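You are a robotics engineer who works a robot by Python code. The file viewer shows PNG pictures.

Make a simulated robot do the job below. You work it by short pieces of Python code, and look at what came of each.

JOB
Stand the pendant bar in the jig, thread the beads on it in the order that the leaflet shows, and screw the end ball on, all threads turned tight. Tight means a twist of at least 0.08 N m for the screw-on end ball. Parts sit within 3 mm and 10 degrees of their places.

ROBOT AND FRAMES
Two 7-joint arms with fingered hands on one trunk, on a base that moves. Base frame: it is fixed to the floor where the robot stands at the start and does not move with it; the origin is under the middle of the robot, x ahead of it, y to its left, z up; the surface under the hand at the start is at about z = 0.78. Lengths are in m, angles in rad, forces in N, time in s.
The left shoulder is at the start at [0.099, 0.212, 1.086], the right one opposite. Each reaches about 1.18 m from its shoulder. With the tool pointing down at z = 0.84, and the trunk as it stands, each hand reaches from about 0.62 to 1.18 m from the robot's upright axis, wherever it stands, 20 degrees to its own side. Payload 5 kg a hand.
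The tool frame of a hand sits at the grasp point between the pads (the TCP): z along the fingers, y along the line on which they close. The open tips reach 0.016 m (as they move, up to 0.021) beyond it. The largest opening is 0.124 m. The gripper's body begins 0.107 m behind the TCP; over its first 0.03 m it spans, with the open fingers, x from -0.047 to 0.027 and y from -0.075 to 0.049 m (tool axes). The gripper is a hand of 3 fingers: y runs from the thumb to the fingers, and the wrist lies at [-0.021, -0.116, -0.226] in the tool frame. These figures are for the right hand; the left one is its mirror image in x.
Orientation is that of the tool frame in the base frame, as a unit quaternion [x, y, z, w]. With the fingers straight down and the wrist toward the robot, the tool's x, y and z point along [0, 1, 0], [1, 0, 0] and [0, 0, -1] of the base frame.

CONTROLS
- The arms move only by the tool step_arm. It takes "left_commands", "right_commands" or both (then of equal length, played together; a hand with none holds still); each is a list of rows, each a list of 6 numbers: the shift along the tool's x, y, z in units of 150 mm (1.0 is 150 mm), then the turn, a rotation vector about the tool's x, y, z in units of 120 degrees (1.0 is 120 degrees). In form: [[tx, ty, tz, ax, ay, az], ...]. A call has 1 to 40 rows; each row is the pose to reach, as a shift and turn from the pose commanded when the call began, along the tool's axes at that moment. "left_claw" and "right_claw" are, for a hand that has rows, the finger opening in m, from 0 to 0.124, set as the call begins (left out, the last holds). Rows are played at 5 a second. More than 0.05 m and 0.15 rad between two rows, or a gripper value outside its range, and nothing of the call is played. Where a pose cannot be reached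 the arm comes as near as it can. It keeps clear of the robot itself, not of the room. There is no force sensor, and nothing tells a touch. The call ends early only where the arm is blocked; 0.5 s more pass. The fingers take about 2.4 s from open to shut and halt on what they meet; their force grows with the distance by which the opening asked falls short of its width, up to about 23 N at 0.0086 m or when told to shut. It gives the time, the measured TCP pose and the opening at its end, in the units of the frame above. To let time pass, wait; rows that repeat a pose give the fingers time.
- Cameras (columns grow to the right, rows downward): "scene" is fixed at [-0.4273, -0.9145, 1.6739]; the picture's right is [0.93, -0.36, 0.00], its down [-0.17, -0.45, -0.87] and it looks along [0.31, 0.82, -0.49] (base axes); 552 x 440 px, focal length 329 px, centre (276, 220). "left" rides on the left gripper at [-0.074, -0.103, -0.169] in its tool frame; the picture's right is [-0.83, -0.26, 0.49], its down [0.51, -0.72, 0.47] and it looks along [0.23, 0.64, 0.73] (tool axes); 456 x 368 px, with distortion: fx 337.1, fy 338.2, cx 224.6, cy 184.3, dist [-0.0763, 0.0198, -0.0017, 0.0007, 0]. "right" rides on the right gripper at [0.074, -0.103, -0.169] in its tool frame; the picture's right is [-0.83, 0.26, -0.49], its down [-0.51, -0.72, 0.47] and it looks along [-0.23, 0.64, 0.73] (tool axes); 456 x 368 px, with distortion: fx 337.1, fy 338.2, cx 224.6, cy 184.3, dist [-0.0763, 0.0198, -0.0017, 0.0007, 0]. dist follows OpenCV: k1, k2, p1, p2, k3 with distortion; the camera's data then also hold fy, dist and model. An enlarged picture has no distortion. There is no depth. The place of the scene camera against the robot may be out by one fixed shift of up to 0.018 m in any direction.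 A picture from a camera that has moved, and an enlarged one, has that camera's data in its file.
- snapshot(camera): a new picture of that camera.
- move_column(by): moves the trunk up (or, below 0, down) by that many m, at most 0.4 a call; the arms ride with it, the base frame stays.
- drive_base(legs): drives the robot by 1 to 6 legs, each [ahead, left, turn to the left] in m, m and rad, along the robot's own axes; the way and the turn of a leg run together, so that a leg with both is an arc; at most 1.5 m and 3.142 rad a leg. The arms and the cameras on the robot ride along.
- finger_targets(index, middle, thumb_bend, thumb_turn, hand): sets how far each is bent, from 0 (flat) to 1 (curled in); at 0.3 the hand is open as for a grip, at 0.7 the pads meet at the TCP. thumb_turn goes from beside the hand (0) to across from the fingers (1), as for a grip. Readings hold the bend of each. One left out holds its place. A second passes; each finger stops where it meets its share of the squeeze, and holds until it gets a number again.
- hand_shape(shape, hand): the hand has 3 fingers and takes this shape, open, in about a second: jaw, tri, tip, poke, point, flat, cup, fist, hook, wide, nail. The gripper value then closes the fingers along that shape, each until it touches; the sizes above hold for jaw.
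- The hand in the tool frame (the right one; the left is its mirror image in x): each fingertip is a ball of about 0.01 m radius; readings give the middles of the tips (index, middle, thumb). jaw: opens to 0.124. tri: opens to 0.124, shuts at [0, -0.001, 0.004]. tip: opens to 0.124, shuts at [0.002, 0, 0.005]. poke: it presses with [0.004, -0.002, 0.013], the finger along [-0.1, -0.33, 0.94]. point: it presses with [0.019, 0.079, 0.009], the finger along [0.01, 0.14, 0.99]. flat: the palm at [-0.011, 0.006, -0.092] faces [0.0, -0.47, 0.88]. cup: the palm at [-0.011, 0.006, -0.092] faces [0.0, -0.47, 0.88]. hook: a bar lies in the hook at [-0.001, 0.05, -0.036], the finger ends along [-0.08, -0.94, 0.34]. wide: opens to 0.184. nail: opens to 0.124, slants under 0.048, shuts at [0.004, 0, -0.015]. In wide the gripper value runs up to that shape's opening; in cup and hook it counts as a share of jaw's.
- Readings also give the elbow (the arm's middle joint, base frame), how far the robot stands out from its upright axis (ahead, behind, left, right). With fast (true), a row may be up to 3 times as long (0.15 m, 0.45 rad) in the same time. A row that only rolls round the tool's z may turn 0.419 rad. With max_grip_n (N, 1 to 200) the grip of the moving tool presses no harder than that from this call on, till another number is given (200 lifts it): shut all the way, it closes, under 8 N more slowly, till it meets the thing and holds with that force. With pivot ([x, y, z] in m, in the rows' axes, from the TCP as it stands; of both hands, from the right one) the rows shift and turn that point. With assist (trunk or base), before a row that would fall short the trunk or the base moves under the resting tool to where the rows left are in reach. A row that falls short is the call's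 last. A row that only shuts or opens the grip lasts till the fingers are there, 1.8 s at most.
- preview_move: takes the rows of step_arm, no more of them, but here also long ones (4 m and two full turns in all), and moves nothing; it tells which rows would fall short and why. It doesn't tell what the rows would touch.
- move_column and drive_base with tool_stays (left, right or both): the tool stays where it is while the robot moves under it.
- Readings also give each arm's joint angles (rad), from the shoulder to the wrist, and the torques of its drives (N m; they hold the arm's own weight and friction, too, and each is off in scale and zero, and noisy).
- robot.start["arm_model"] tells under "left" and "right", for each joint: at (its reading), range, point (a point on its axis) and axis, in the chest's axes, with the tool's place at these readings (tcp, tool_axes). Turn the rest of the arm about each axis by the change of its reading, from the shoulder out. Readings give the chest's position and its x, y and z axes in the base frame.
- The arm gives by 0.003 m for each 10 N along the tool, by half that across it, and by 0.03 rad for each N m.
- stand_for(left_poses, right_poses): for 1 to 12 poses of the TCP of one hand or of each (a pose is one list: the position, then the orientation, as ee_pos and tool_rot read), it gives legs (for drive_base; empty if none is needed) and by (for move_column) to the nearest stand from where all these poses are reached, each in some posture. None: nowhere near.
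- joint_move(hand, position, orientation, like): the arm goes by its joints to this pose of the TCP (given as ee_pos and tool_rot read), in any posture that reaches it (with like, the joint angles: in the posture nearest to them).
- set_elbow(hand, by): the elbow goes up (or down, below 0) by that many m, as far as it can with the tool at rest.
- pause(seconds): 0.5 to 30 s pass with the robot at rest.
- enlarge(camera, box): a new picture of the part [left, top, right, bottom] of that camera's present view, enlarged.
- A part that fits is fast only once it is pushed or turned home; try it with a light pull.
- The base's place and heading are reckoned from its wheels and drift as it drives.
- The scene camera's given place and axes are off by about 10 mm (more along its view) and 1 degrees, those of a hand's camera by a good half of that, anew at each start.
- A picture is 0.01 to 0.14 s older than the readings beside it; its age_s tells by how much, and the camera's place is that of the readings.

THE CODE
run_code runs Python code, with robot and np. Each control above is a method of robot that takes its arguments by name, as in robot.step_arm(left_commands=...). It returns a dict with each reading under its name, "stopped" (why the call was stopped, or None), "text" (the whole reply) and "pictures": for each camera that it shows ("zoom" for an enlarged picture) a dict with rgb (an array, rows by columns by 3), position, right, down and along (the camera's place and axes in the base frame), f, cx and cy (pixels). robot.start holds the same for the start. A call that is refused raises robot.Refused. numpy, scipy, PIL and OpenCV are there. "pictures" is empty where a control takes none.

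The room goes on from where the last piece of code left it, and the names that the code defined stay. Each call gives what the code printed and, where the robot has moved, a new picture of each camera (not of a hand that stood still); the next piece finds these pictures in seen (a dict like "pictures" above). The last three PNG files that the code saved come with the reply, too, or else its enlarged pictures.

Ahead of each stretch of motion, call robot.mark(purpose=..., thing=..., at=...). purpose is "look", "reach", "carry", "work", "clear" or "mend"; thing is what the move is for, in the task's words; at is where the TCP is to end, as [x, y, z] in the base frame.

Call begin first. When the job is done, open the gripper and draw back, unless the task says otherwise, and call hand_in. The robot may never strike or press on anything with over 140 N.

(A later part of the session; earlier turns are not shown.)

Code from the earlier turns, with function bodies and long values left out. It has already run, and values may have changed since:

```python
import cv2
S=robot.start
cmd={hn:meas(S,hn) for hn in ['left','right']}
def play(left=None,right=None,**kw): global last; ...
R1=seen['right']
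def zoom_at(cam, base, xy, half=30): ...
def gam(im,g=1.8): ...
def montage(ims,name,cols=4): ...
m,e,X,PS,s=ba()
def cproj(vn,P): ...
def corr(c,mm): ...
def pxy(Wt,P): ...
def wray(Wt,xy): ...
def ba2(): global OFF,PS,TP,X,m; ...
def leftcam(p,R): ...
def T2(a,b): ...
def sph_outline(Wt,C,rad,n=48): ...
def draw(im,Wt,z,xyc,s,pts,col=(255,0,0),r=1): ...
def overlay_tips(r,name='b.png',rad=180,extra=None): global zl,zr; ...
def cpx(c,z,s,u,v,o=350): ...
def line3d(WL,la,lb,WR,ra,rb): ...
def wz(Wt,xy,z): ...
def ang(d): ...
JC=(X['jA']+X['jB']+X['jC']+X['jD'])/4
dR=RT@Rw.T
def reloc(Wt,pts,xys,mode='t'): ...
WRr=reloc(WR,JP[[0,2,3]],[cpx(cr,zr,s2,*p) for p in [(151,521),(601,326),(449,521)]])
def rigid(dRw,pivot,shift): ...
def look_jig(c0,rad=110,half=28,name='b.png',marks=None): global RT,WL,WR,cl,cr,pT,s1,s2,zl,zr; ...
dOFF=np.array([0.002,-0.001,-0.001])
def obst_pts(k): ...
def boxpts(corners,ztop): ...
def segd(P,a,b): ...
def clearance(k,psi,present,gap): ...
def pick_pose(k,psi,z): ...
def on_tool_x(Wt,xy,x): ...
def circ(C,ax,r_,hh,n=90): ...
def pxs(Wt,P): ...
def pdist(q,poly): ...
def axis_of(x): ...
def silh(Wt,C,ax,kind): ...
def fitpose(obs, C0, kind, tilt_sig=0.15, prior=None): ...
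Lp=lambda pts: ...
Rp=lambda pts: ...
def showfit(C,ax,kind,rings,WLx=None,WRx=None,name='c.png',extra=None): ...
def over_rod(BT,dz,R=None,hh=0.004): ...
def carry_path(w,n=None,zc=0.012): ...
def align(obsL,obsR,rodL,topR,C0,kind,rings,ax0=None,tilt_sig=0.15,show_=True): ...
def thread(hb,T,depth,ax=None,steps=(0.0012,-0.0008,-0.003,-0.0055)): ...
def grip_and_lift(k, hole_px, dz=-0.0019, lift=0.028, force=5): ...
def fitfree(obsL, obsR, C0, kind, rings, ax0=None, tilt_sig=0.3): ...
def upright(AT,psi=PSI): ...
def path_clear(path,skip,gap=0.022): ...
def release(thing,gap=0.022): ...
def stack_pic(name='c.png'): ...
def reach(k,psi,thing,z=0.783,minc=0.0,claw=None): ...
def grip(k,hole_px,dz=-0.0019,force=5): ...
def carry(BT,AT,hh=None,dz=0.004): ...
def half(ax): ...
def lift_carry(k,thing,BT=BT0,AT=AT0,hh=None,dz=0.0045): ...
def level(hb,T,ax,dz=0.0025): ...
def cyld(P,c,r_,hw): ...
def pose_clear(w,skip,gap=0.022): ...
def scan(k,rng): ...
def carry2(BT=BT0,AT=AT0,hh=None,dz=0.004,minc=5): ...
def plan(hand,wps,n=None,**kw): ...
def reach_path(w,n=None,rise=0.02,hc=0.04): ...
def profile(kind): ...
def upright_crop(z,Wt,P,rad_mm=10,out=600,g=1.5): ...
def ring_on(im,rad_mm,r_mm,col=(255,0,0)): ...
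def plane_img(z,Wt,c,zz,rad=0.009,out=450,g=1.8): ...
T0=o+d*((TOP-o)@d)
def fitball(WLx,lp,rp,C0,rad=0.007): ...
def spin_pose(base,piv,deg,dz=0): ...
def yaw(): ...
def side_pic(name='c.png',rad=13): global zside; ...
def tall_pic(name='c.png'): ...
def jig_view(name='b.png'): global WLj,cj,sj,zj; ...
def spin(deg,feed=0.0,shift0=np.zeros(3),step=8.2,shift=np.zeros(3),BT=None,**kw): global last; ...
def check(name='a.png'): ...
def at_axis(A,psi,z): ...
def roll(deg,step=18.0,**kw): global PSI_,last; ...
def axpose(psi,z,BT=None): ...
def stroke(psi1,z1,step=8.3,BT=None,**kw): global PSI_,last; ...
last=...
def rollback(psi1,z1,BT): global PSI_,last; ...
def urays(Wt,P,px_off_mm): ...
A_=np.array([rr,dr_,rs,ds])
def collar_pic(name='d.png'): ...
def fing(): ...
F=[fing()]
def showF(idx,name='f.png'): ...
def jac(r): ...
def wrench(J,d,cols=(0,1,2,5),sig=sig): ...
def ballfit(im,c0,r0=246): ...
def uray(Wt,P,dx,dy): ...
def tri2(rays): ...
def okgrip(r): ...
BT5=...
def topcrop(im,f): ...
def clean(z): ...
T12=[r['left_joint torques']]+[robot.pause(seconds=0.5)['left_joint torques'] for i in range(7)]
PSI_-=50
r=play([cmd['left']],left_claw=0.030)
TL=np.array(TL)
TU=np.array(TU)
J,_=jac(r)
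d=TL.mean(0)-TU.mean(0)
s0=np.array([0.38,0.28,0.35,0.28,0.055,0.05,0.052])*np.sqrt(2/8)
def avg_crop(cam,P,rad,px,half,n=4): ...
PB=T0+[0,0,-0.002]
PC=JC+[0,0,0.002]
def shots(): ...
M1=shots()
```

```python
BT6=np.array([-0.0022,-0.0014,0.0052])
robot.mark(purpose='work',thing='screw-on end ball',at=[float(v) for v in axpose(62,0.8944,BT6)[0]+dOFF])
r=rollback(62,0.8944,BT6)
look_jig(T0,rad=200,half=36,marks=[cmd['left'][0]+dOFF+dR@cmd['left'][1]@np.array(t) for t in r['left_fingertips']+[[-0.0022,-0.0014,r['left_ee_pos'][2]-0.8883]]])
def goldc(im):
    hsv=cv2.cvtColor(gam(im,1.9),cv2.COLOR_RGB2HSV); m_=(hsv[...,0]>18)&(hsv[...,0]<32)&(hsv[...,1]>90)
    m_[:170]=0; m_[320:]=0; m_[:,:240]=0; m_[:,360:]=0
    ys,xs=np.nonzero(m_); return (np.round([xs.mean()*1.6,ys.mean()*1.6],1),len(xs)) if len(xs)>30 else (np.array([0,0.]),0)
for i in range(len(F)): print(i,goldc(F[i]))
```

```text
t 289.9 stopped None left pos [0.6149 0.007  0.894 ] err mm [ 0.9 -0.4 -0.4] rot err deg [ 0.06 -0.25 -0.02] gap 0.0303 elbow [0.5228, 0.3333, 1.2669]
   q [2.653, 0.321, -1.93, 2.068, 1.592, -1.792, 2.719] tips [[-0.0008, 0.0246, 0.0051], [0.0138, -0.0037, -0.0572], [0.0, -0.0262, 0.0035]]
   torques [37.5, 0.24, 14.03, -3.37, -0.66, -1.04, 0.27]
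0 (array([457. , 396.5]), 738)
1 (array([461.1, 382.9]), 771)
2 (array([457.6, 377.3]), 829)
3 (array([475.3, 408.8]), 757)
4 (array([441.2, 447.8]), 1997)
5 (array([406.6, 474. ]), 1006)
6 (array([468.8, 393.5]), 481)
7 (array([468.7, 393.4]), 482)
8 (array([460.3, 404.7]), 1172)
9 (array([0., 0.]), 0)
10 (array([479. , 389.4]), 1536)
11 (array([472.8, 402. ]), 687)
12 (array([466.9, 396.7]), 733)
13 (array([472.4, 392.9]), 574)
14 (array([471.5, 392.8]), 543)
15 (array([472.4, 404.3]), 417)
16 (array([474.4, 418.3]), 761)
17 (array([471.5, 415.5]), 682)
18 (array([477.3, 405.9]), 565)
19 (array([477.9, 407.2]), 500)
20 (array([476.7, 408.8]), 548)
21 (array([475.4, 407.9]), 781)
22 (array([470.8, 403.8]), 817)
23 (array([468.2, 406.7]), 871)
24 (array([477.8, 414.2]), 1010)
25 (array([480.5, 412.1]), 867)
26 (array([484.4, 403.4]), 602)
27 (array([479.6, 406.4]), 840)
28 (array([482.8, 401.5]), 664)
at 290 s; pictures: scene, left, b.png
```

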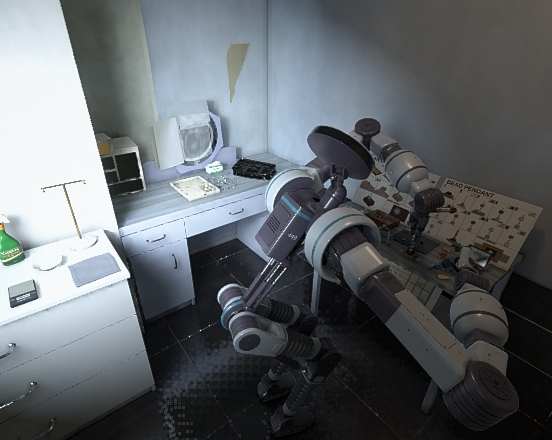

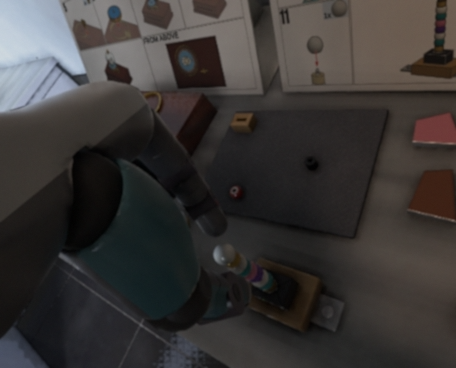

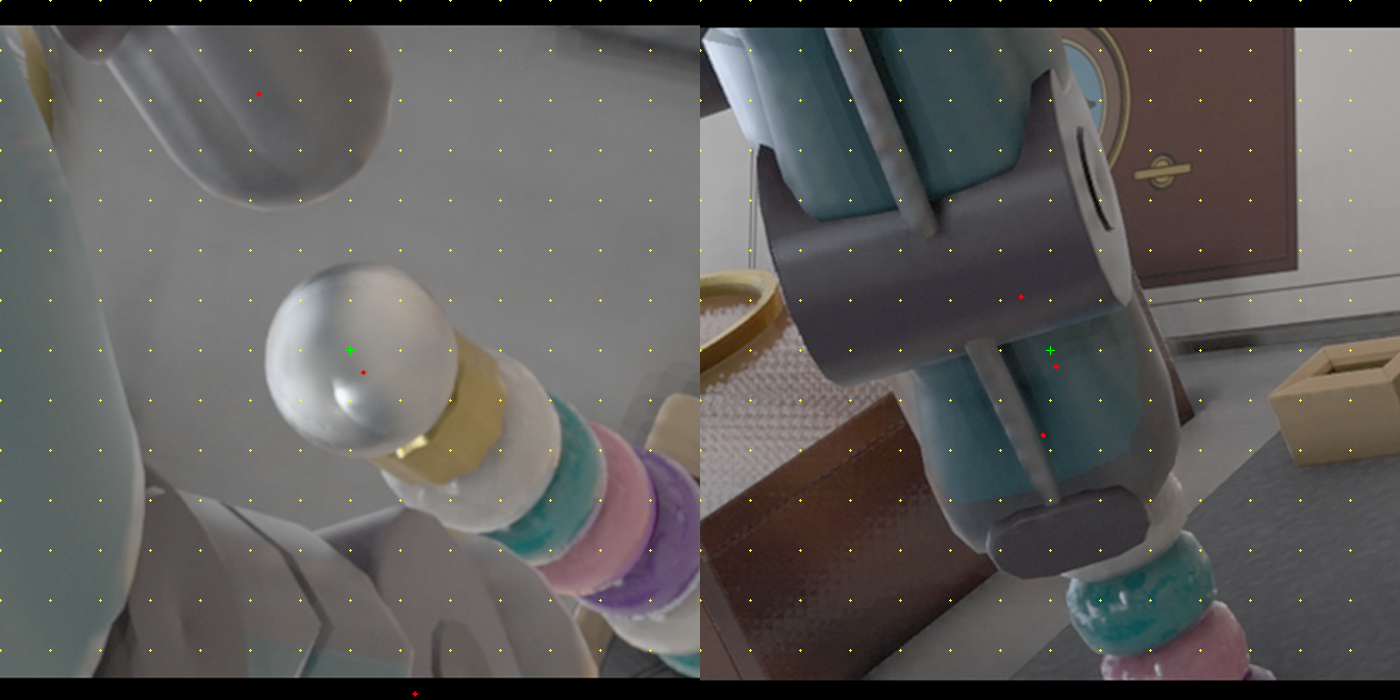

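```python
r=play([cmd['left']],left_claw=0.0,max_grip_n=4)
p0,Ra=cmd['left']
if okgrip(r): r=play([(p0+[0,0,-0.0008],Ra)],max_grip_n=12)
F.append(fing()); i0=len(F)-1; g0=goldc(F[-1])[0]; print(g0)
def steady(r):
    g,n=goldc(F[-1]); lat=(g-g0)@np.array([0.85,-0.52]); ax=(g-g0)@np.array([0.52,0.85]); t_=np.array(r['left_fingertips'])
    print('   >> lat',round(lat,1),'ax',round(ax,1),'n',n,'thumb x',t_[2,0],'index x',t_[0,0],'j7',r['left_joint torques'][6])
    return okgrip(r) and abs(lat)<15 and abs(ax)<22 and -0.0032<t_[2,0]<0.002 and r['stopped'] is None
def run_to(end,seg=30,z=0.8930):
    global r
    while PSI_>end+0.5:
        ps=max(end,PSI_-seg)
        robot.mark(purpose='work',thing='screw-on end ball',at=[float(v) for v in axpose(ps,z,BT6)[0]+dOFF])
        r=stroke(ps,z,BT=BT6,step=8); F.append(fing())
        if not steady(r): return False
    return True
if okgrip(r): print(run_to(-88))
showF([i0,-1]); check('a.png')
```

```text
t 291.4 stopped None left pos [0.6152 0.0071 0.8941] err mm [ 1.2 -0.3 -0.3] rot err deg [ 0.08 -0.14 -0.02] gap 0.006 elbow [0.5228, 0.3333, 1.2669]
   q [2.653, 0.321, -1.93, 2.066, 1.592, -1.792, 2.717] tips [[-0.0029, 0.0116, 0.0059], [0.0129, -0.0041, -0.0614], [-0.0005, -0.0182, 0.0045]]
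t 292.1 stopped None left pos [0.6152 0.0073 0.8938] err mm [ 1.2 -0.1  0.2] rot err deg [ 0.19 -0.17 -0.02] gap 0.0066 elbow [0.5228, 0.3333, 1.2669]
   q [2.653, 0.321, -1.93, 2.066, 1.592, -1.792, 2.717] tips [[-0.0033, 0.0111, 0.0057], [0.0118, -0.0037, -0.0691], [0.0007, -0.0167, 0.0032]]
[477.3 419.6]
t 293.8 stopped None left pos [0.6167 0.007  0.8935] err mm [ 1.5 -1.1  0.5] rot err deg [-0.06 -0.1   0.2 ] gap 0.0066 elbow [0.5068, 0.3814, 1.2701]
   q [2.679, 0.428, -1.941, 2.21, 1.332, -1.614, 2.299] tips [[-0.0037, 0.0095, 0.0054], [0.0124, -0.0018, -0.0691], [-0.0018, -0.0174, 0.0037]]
   torques [33.19, -1.51, 12.44, -1.91, -0.54, -0.03, 0.03] psi 32
   >> lat -2.8 ax -8.0 n 57 thumb x -0.0018 index x -0.0037 j7 0.03
t 295.4 stopped None left pos [0.6174 0.0059 0.8938] err mm [ 1.  -2.1  0.8] rot err deg [0.16 0.   0.11] gap 0.0042 elbow [0.4875, 0.4492, 1.2376]
   q [2.63, 0.59, -1.901, 2.297, 1.127, -1.393, 1.81] tips [[-0.0046, 0.003, 0.0033], [0.0136, -0.0059, -0.063], [0.0, -0.013, 0.0027]]
   torques [34.76, -1.5, 13.65, -3.03, -1.23, -1.13, 0.07] psi 2
   >> lat -187.5 ax -604.9 n 0 thumb x 0.0 index x -0.0046 j7 0.07
False
at 295 s; pictures: scene, left, f.png, a.png
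```

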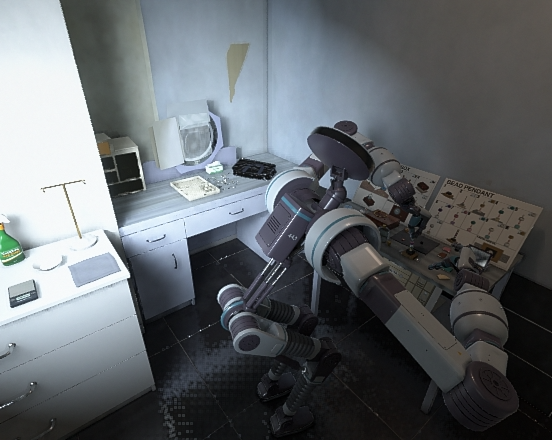

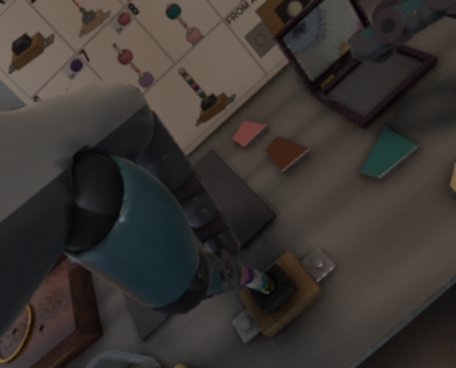

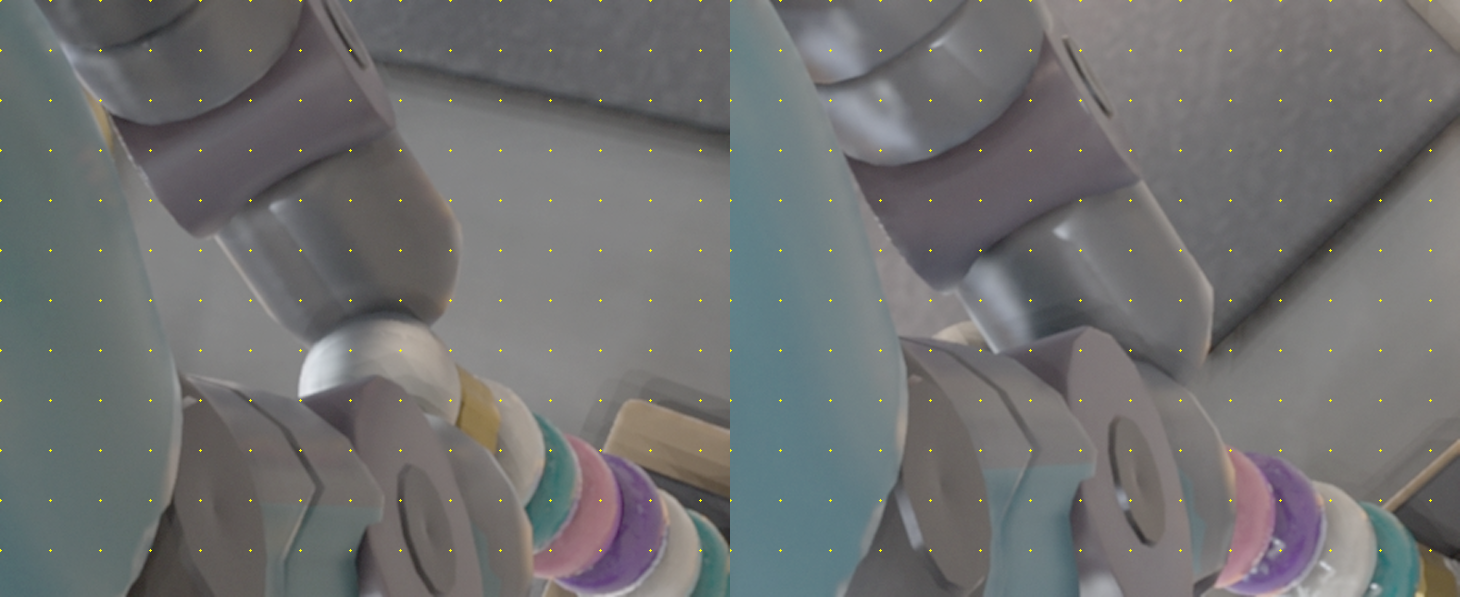

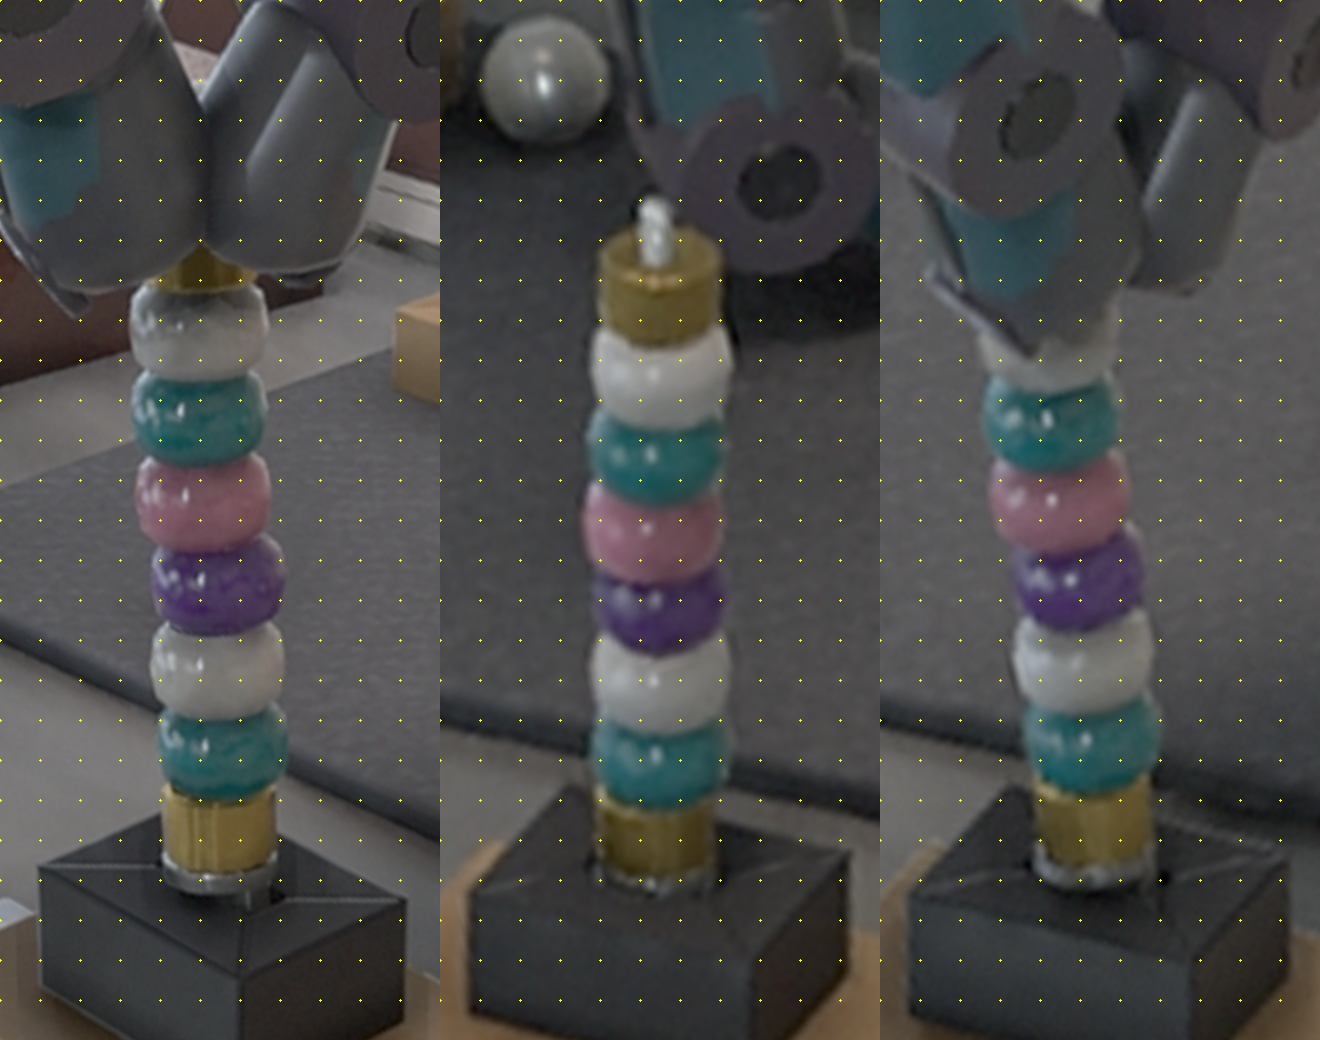

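```python
showF([i0,i0+1]); collar_pic()
# top teal bead: right cam (199-220)/10, up 3.6 ; scene (1049-1101)/10, up 3.7
x,res,_,_=np.linalg.lstsq(A_,np.array([-2.1,-3.6,-5.2,-3.7]),rcond=None); print(x,res, 'ball',x[:2]*1.55, 'tool',cmd['left'][1].T@np.r_[x[:2]*1.55,0])
J,_=jac(r); print(r['left_joint torques'])
```

```text
[1.2509 7.908  1.0979] [0.2387] ball [ 1.9389 12.2573] tool [12.1822  2.3655  0.    ]
[34.76, -1.5, 13.65, -3.03, -1.23, -1.13, 0.07]
at 295 s; pictures: f.png, d.png
```

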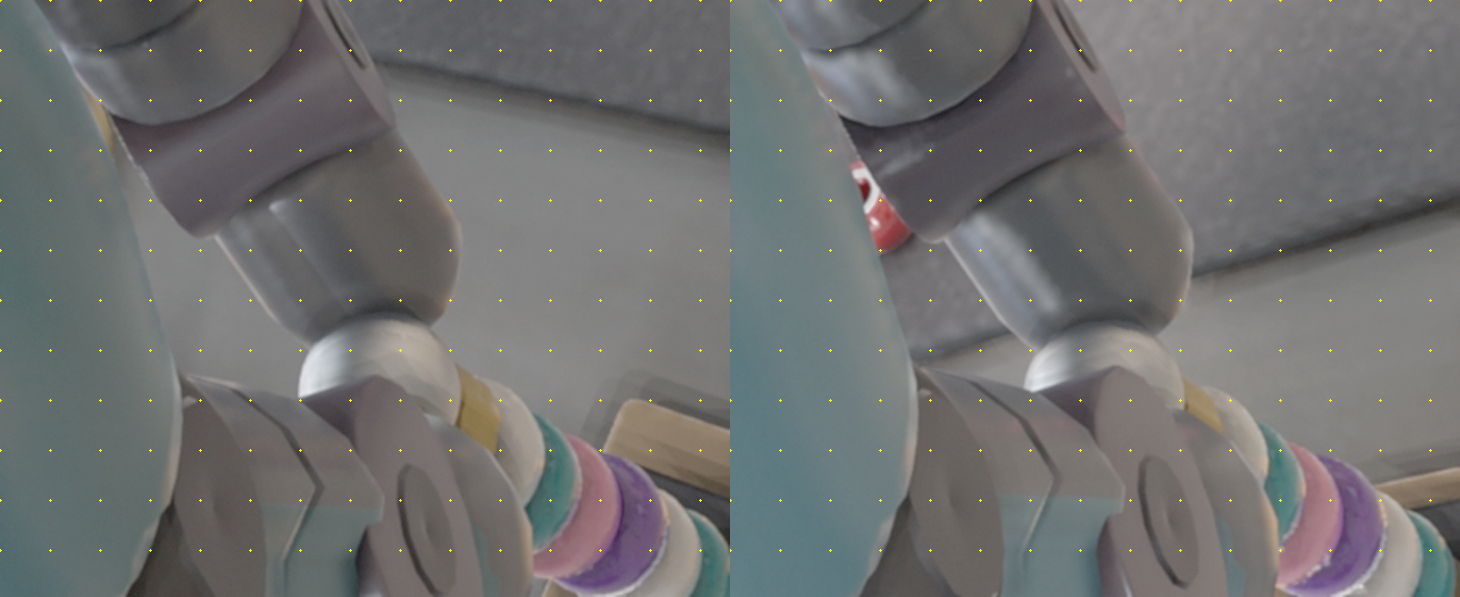

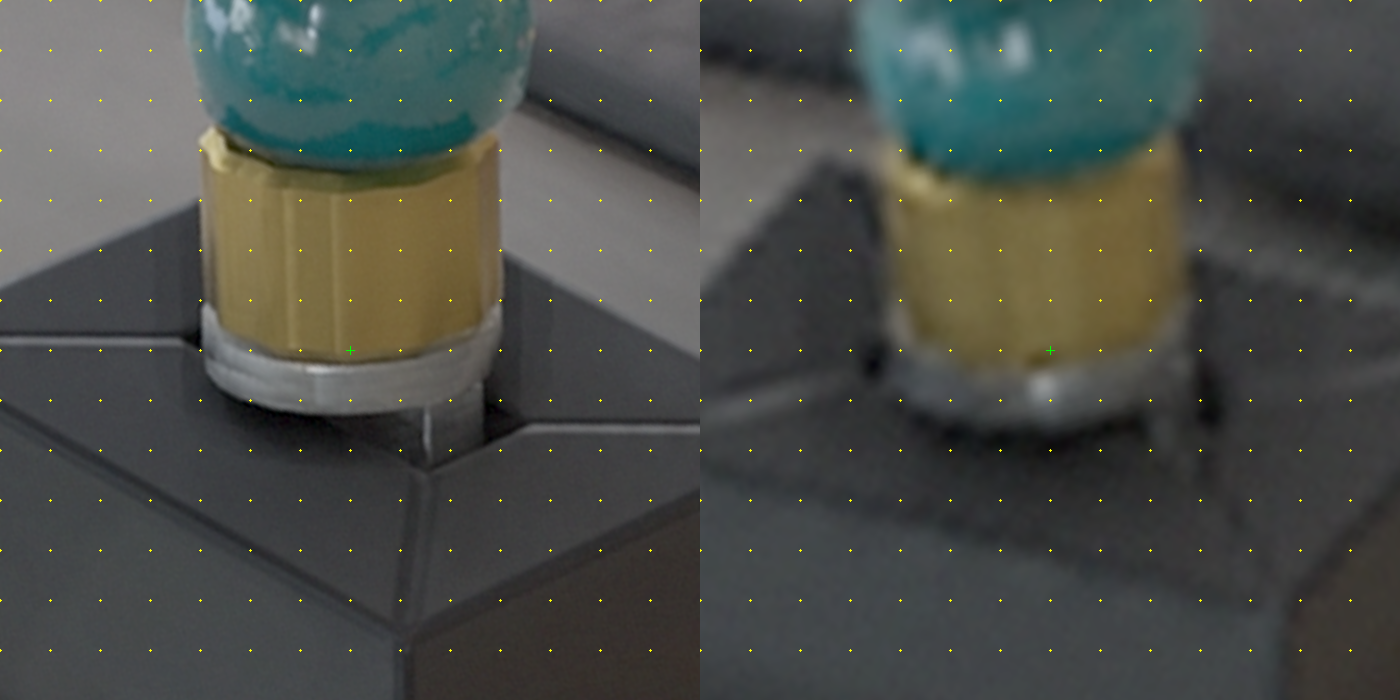

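```python
robot.mark(purpose='mend',thing='pendant bar',at=[float(v) for v in cmd['left'][0]+dOFF])
r=play([cmd['left']],left_claw=0.030,max_grip_n=4); print(r['left_joint torques'])
look_jig(T0,rad=200,half=36,marks=[cmd['left'][0]+dOFF+dR@cmd['left'][1]@np.array(t) for t in r['left_fingertips']+[[-0.0022,-0.0014,r['left_ee_pos'][2]-0.8883]]])
check('a.png'); collar_pic()
```

```text
t 296.5 stopped None left pos [0.6174 0.0082 0.8915] err mm [ 1.   0.2 -1.5] rot err deg [0.16 0.   0.11] gap 0.0306 elbow [0.4835, 0.4508, 1.2356]
   q [2.63, 0.593, -1.901, 2.297, 1.124, -1.391, 1.808] tips [[-0.0021, 0.0251, 0.0054], [0.0133, -0.0046, -0.057], [0.0002, -0.0262, 0.0045]]
[35.34, -3.86, 15.04, -3.11, -1.21, -0.15, 0.24]
at 297 s; pictures: scene, left, b.png, a.png, d.png
```

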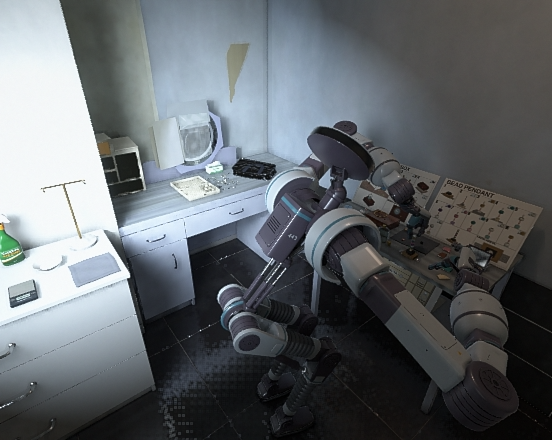

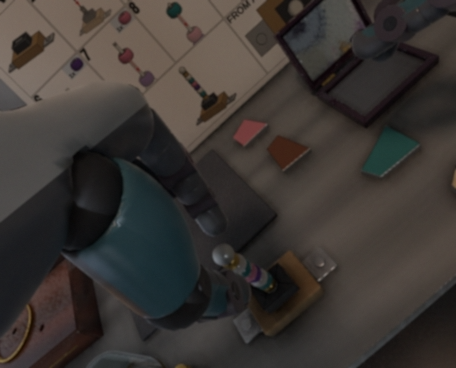

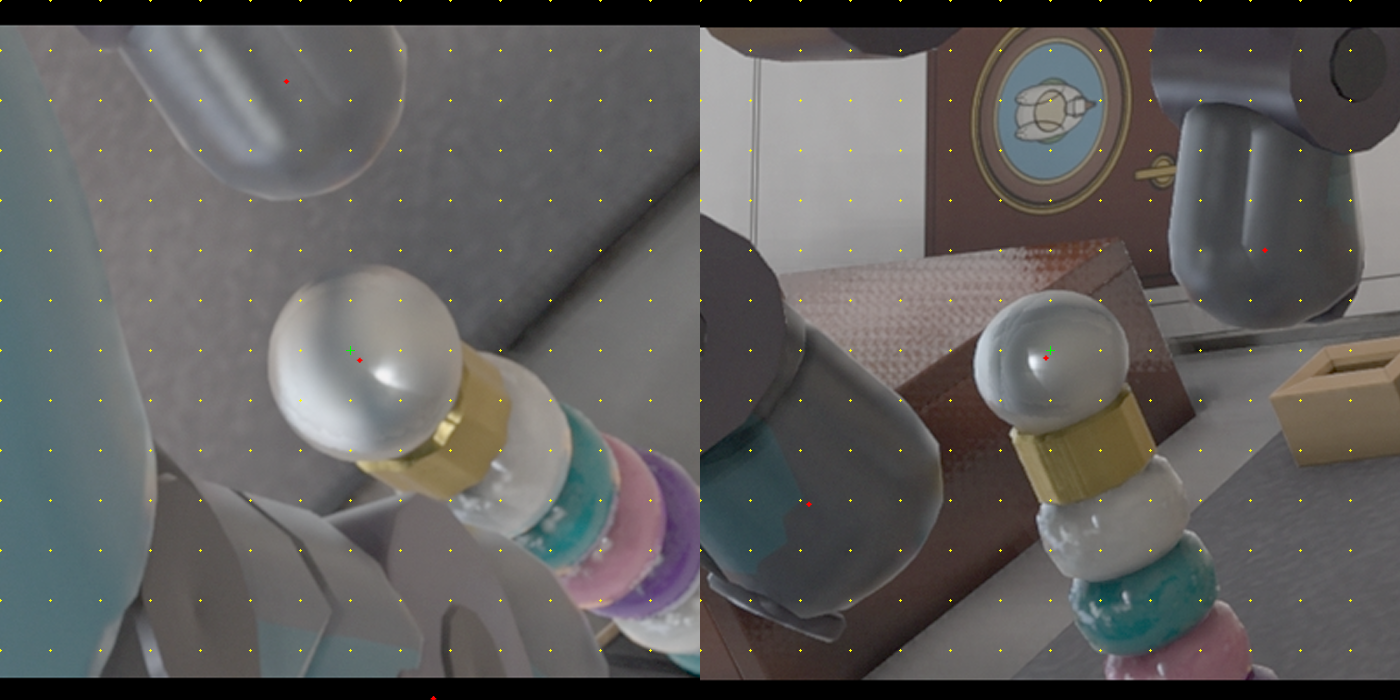

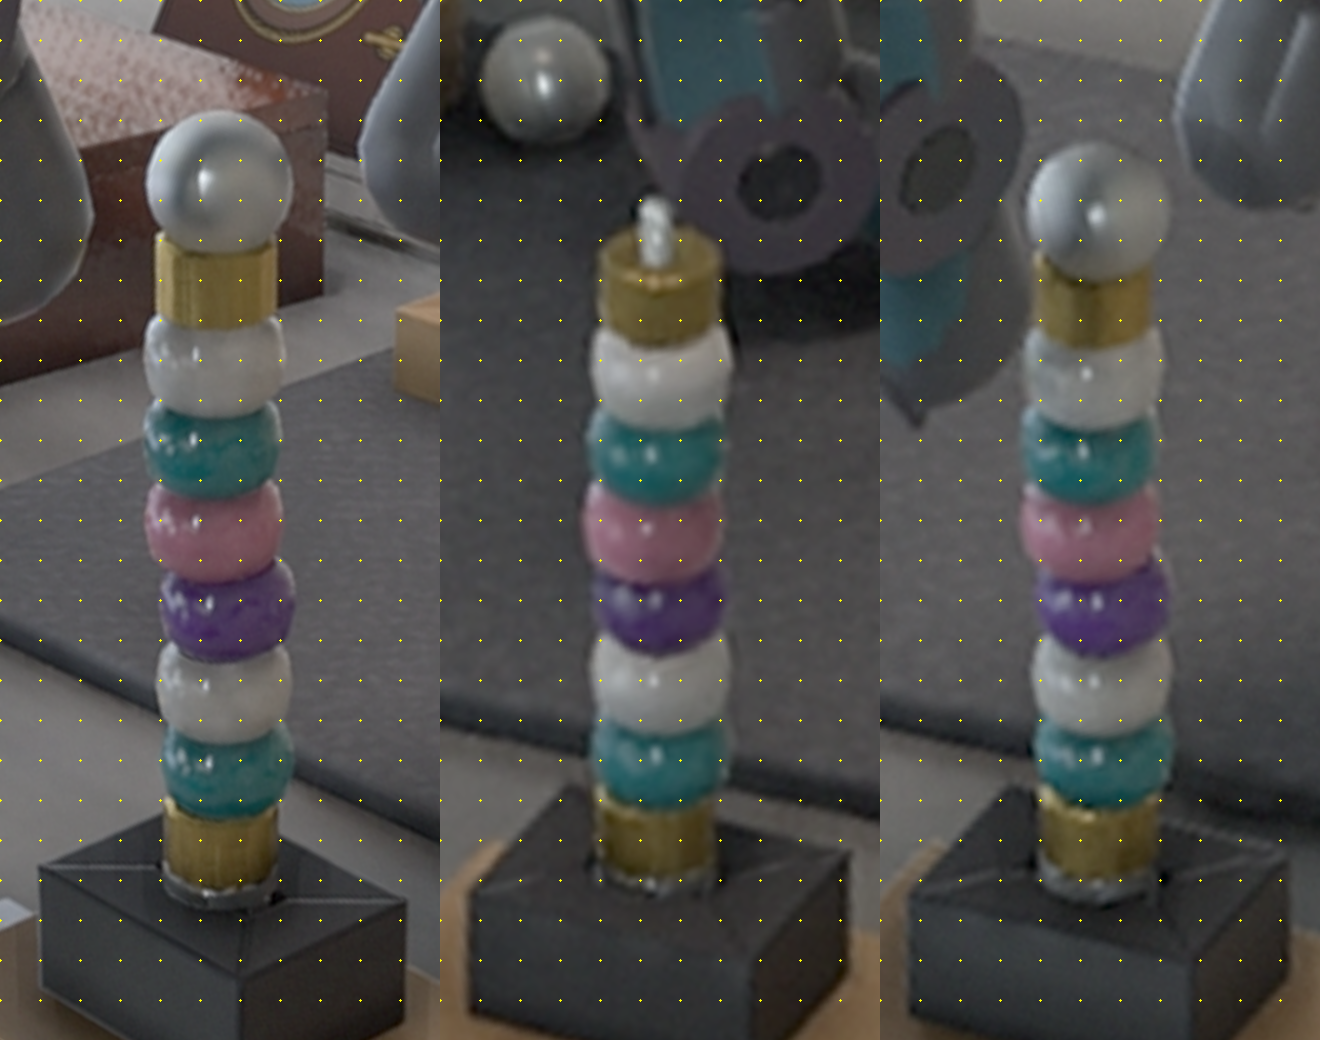

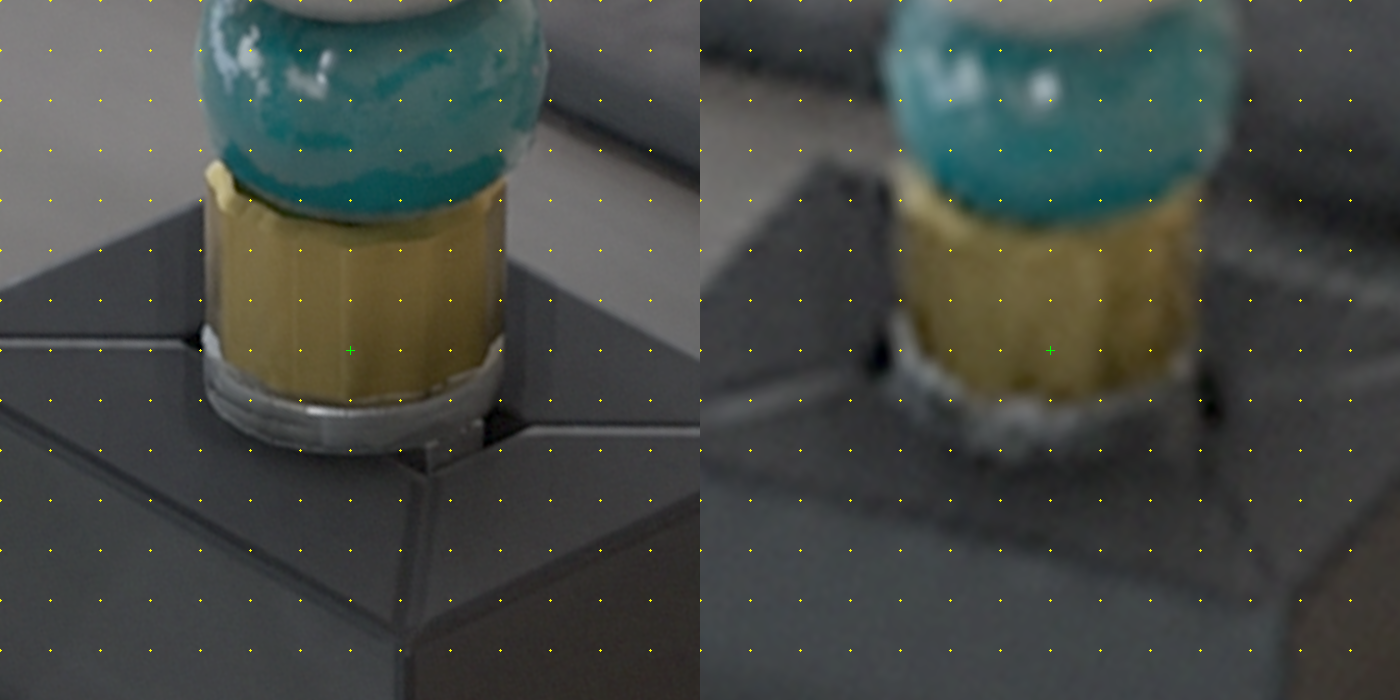

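```python
import inspect
F.append(fing()); showF([-1],'f.png'); side_pic('c.png'); look_jig(T0,rad=200,half=36)
print(last['left_fingertips'], last['left_joint torques'], last['left_ee_pos'])
```

```text
[[-0.0021, 0.0251, 0.0054], [0.0133, -0.0046, -0.057], [0.0002, -0.0262, 0.0045]] [35.34, -3.86, 15.04, -3.11, -1.21, -0.15, 0.24] [0.6174, 0.0082, 0.8915]
at 297 s; pictures: f.png, c.png, b.png
```

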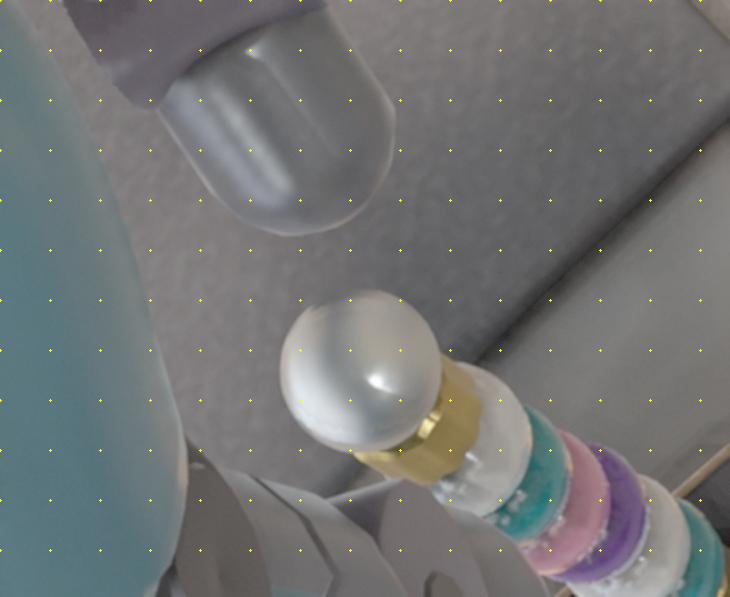

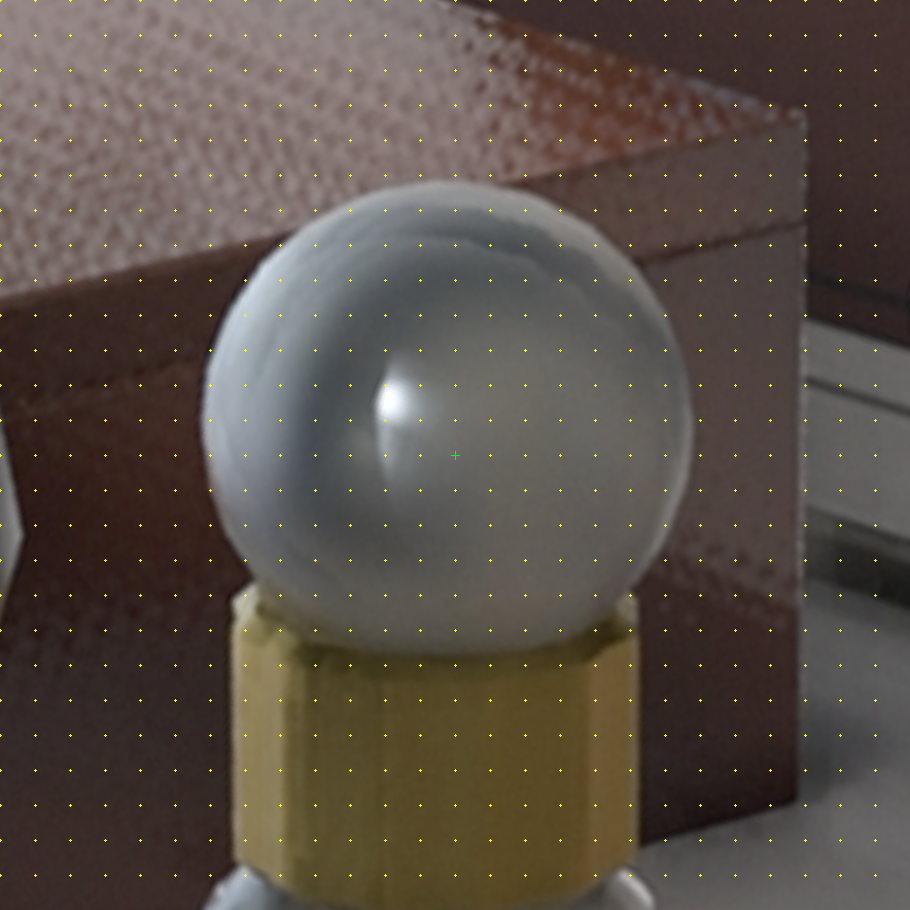

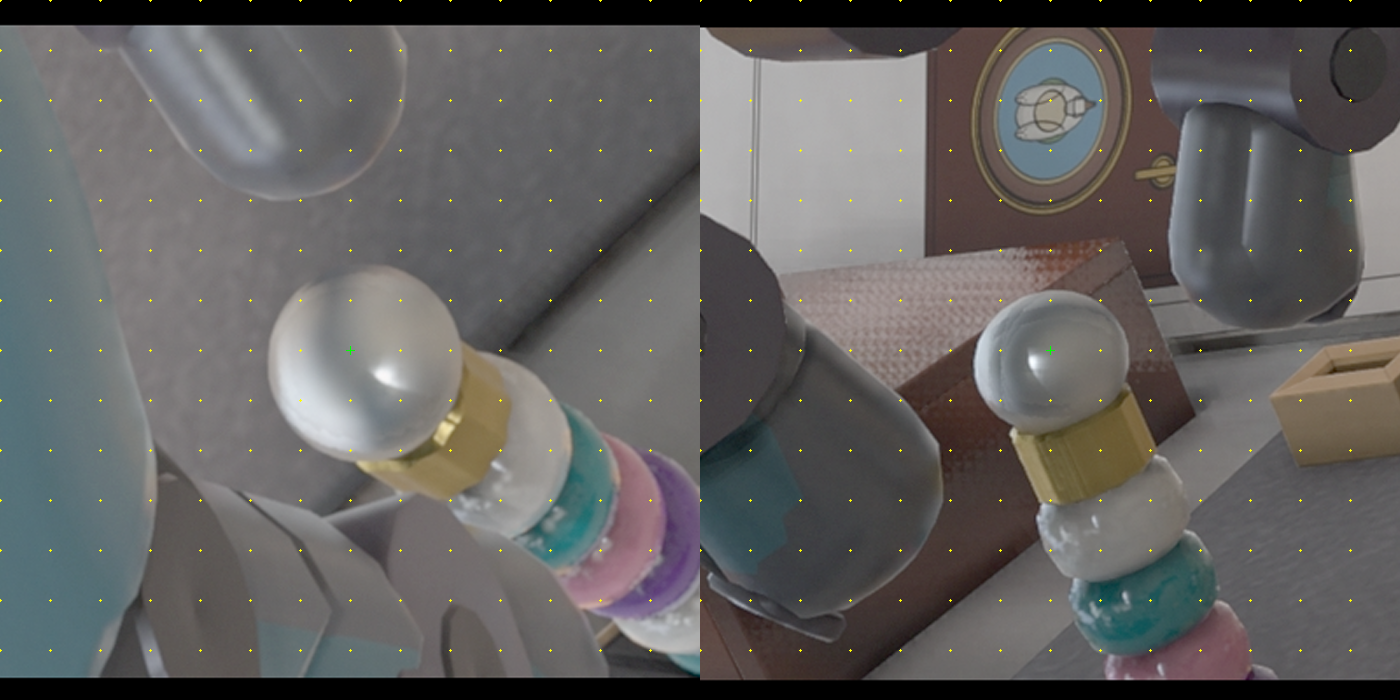

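```python
p,R=axpose(PSI_,0.8947,BT6)
print(p,cmd['left'][0])
robot.mark(purpose='reach',thing='screw-on end ball',at=[float(v) for v in p+dOFF])
p0,R0=cmd['left']
r=play([((p0+p)/2,R),(p,R),(p,R)],left_claw=0.0,max_grip_n=4)
print(r['left_fingertips'],r['left_joint torques'],r['left_ee_pos'])
F.append(fing()); showF([-2,-1],'f.png'); side_pic('c.png')
```

```text
[0.6164 0.008  0.8947] [0.6164 0.008  0.893 ]
t 298.4 stopped None left pos [0.6179 0.0081 0.8931] err mm [ 1.5  0.1 -1.6] rot err deg [0.16 0.   0.11] gap 0.0109 elbow [0.4863, 0.4533, 1.2344]
   q [2.632, 0.593, -1.899, 2.297, 1.127, -1.393, 1.806] tips [[-0.0031, 0.0146, 0.0059], [0.0131, -0.0048, -0.0646], [0.0002, -0.0149, 0.003]]
[[-0.0031, 0.0146, 0.0059], [0.0131, -0.0048, -0.0646], [0.0002, -0.0149, 0.003]] [34.76, -3.06, 15.89, -2.51, -1.34, -0.15, 0.15] [0.6179, 0.0081, 0.8931]
at 298 s; pictures: scene, left, f.png, c.png
```

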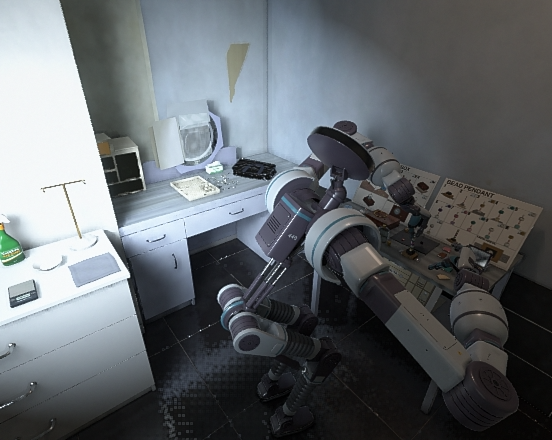

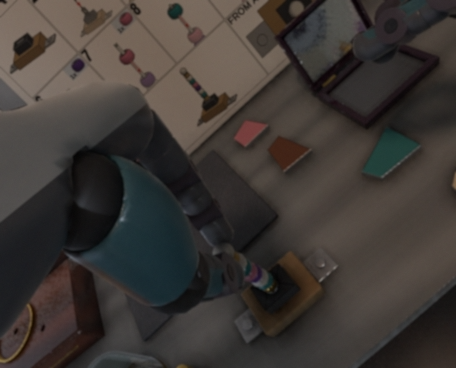

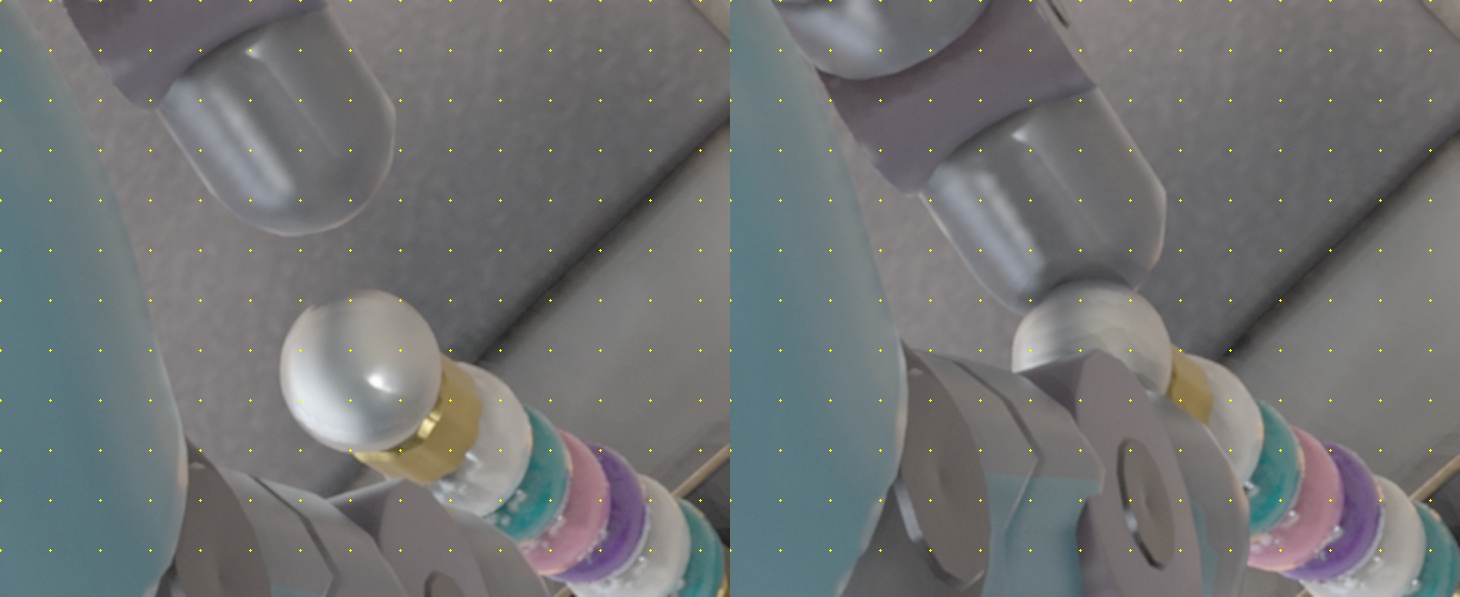

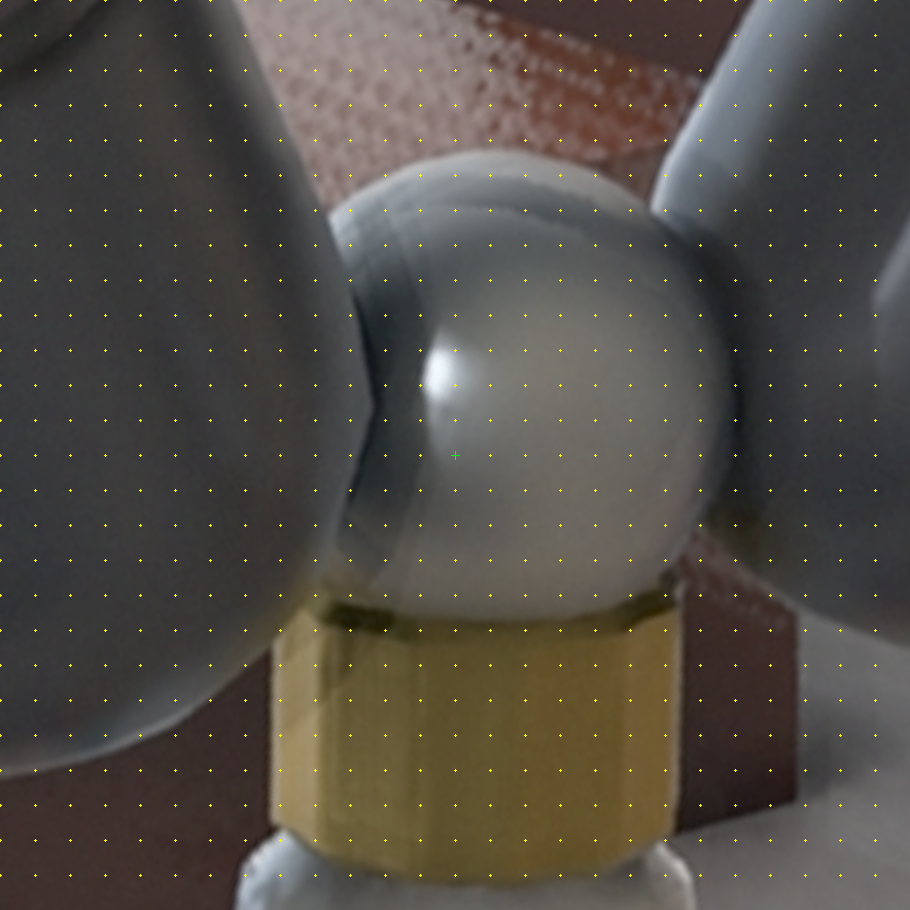

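```python
p0,R0=cmd['left']
p=p0+np.array([-0.0008,0,0.0008])
robot.mark(purpose='mend',thing='screw-on end ball',at=[float(v) for v in p+dOFF])
r=play([(p0,R0),(p0,R0),(p,R0),(p,R0)],left_claw=0.022)
print(r['left_fingertips'],r['left_joint torques'],r['left_ee_pos'])
r=play([(p,R0)],left_claw=0.0,max_grip_n=4)
print(r['left_fingertips'],r['left_joint torques'],r['left_ee_pos'])
F.append(fing()); showF([-2,-1],'f.png'); side_pic('c.png')
```

```text
t 300.4 stopped None left pos [0.6154 0.0077 0.8955] err mm [-0.2 -0.3 -0. ] rot err deg [0.16 0.   0.11] gap 0.0204 elbow [0.485, 0.451, 1.2372]
   q [2.634, 0.593, -1.897, 2.299, 1.131, -1.395, 1.808] tips [[-0.002, 0.0203, 0.0045], [0.0128, -0.0039, -0.058], [0.0004, -0.0213, 0.0044]]
[[-0.002, 0.0203, 0.0045], [0.0128, -0.0039, -0.058], [0.0004, -0.0213, 0.0044]] [35.17, -4.18, 14.54, -2.77, -1.16, -0.04, 0.33] [0.6154, 0.0077, 0.8955]
t 301.7 stopped None left pos [0.6154 0.0078 0.8955] err mm [-0.2 -0.2 -0. ] rot err deg [0.16 0.   0.11] gap 0.0074 elbow [0.485, 0.451, 1.2372]
   q [2.634, 0.593, -1.897, 2.299, 1.131, -1.395, 1.808] tips [[-0.0033, 0.0137, 0.0058], [0.0135, -0.0037, -0.062], [0.0007, -0.0154, 0.0038]]
[[-0.0033, 0.0137, 0.0058], [0.0135, -0.0037, -0.062], [0.0007, -0.0154, 0.0038]] [35.02, -4.07, 14.69, -3.04, -1.21, 0.03, 0.3] [0.6154, 0.0078, 0.8955]
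at 302 s; pictures: scene, left, f.png, c.png
```

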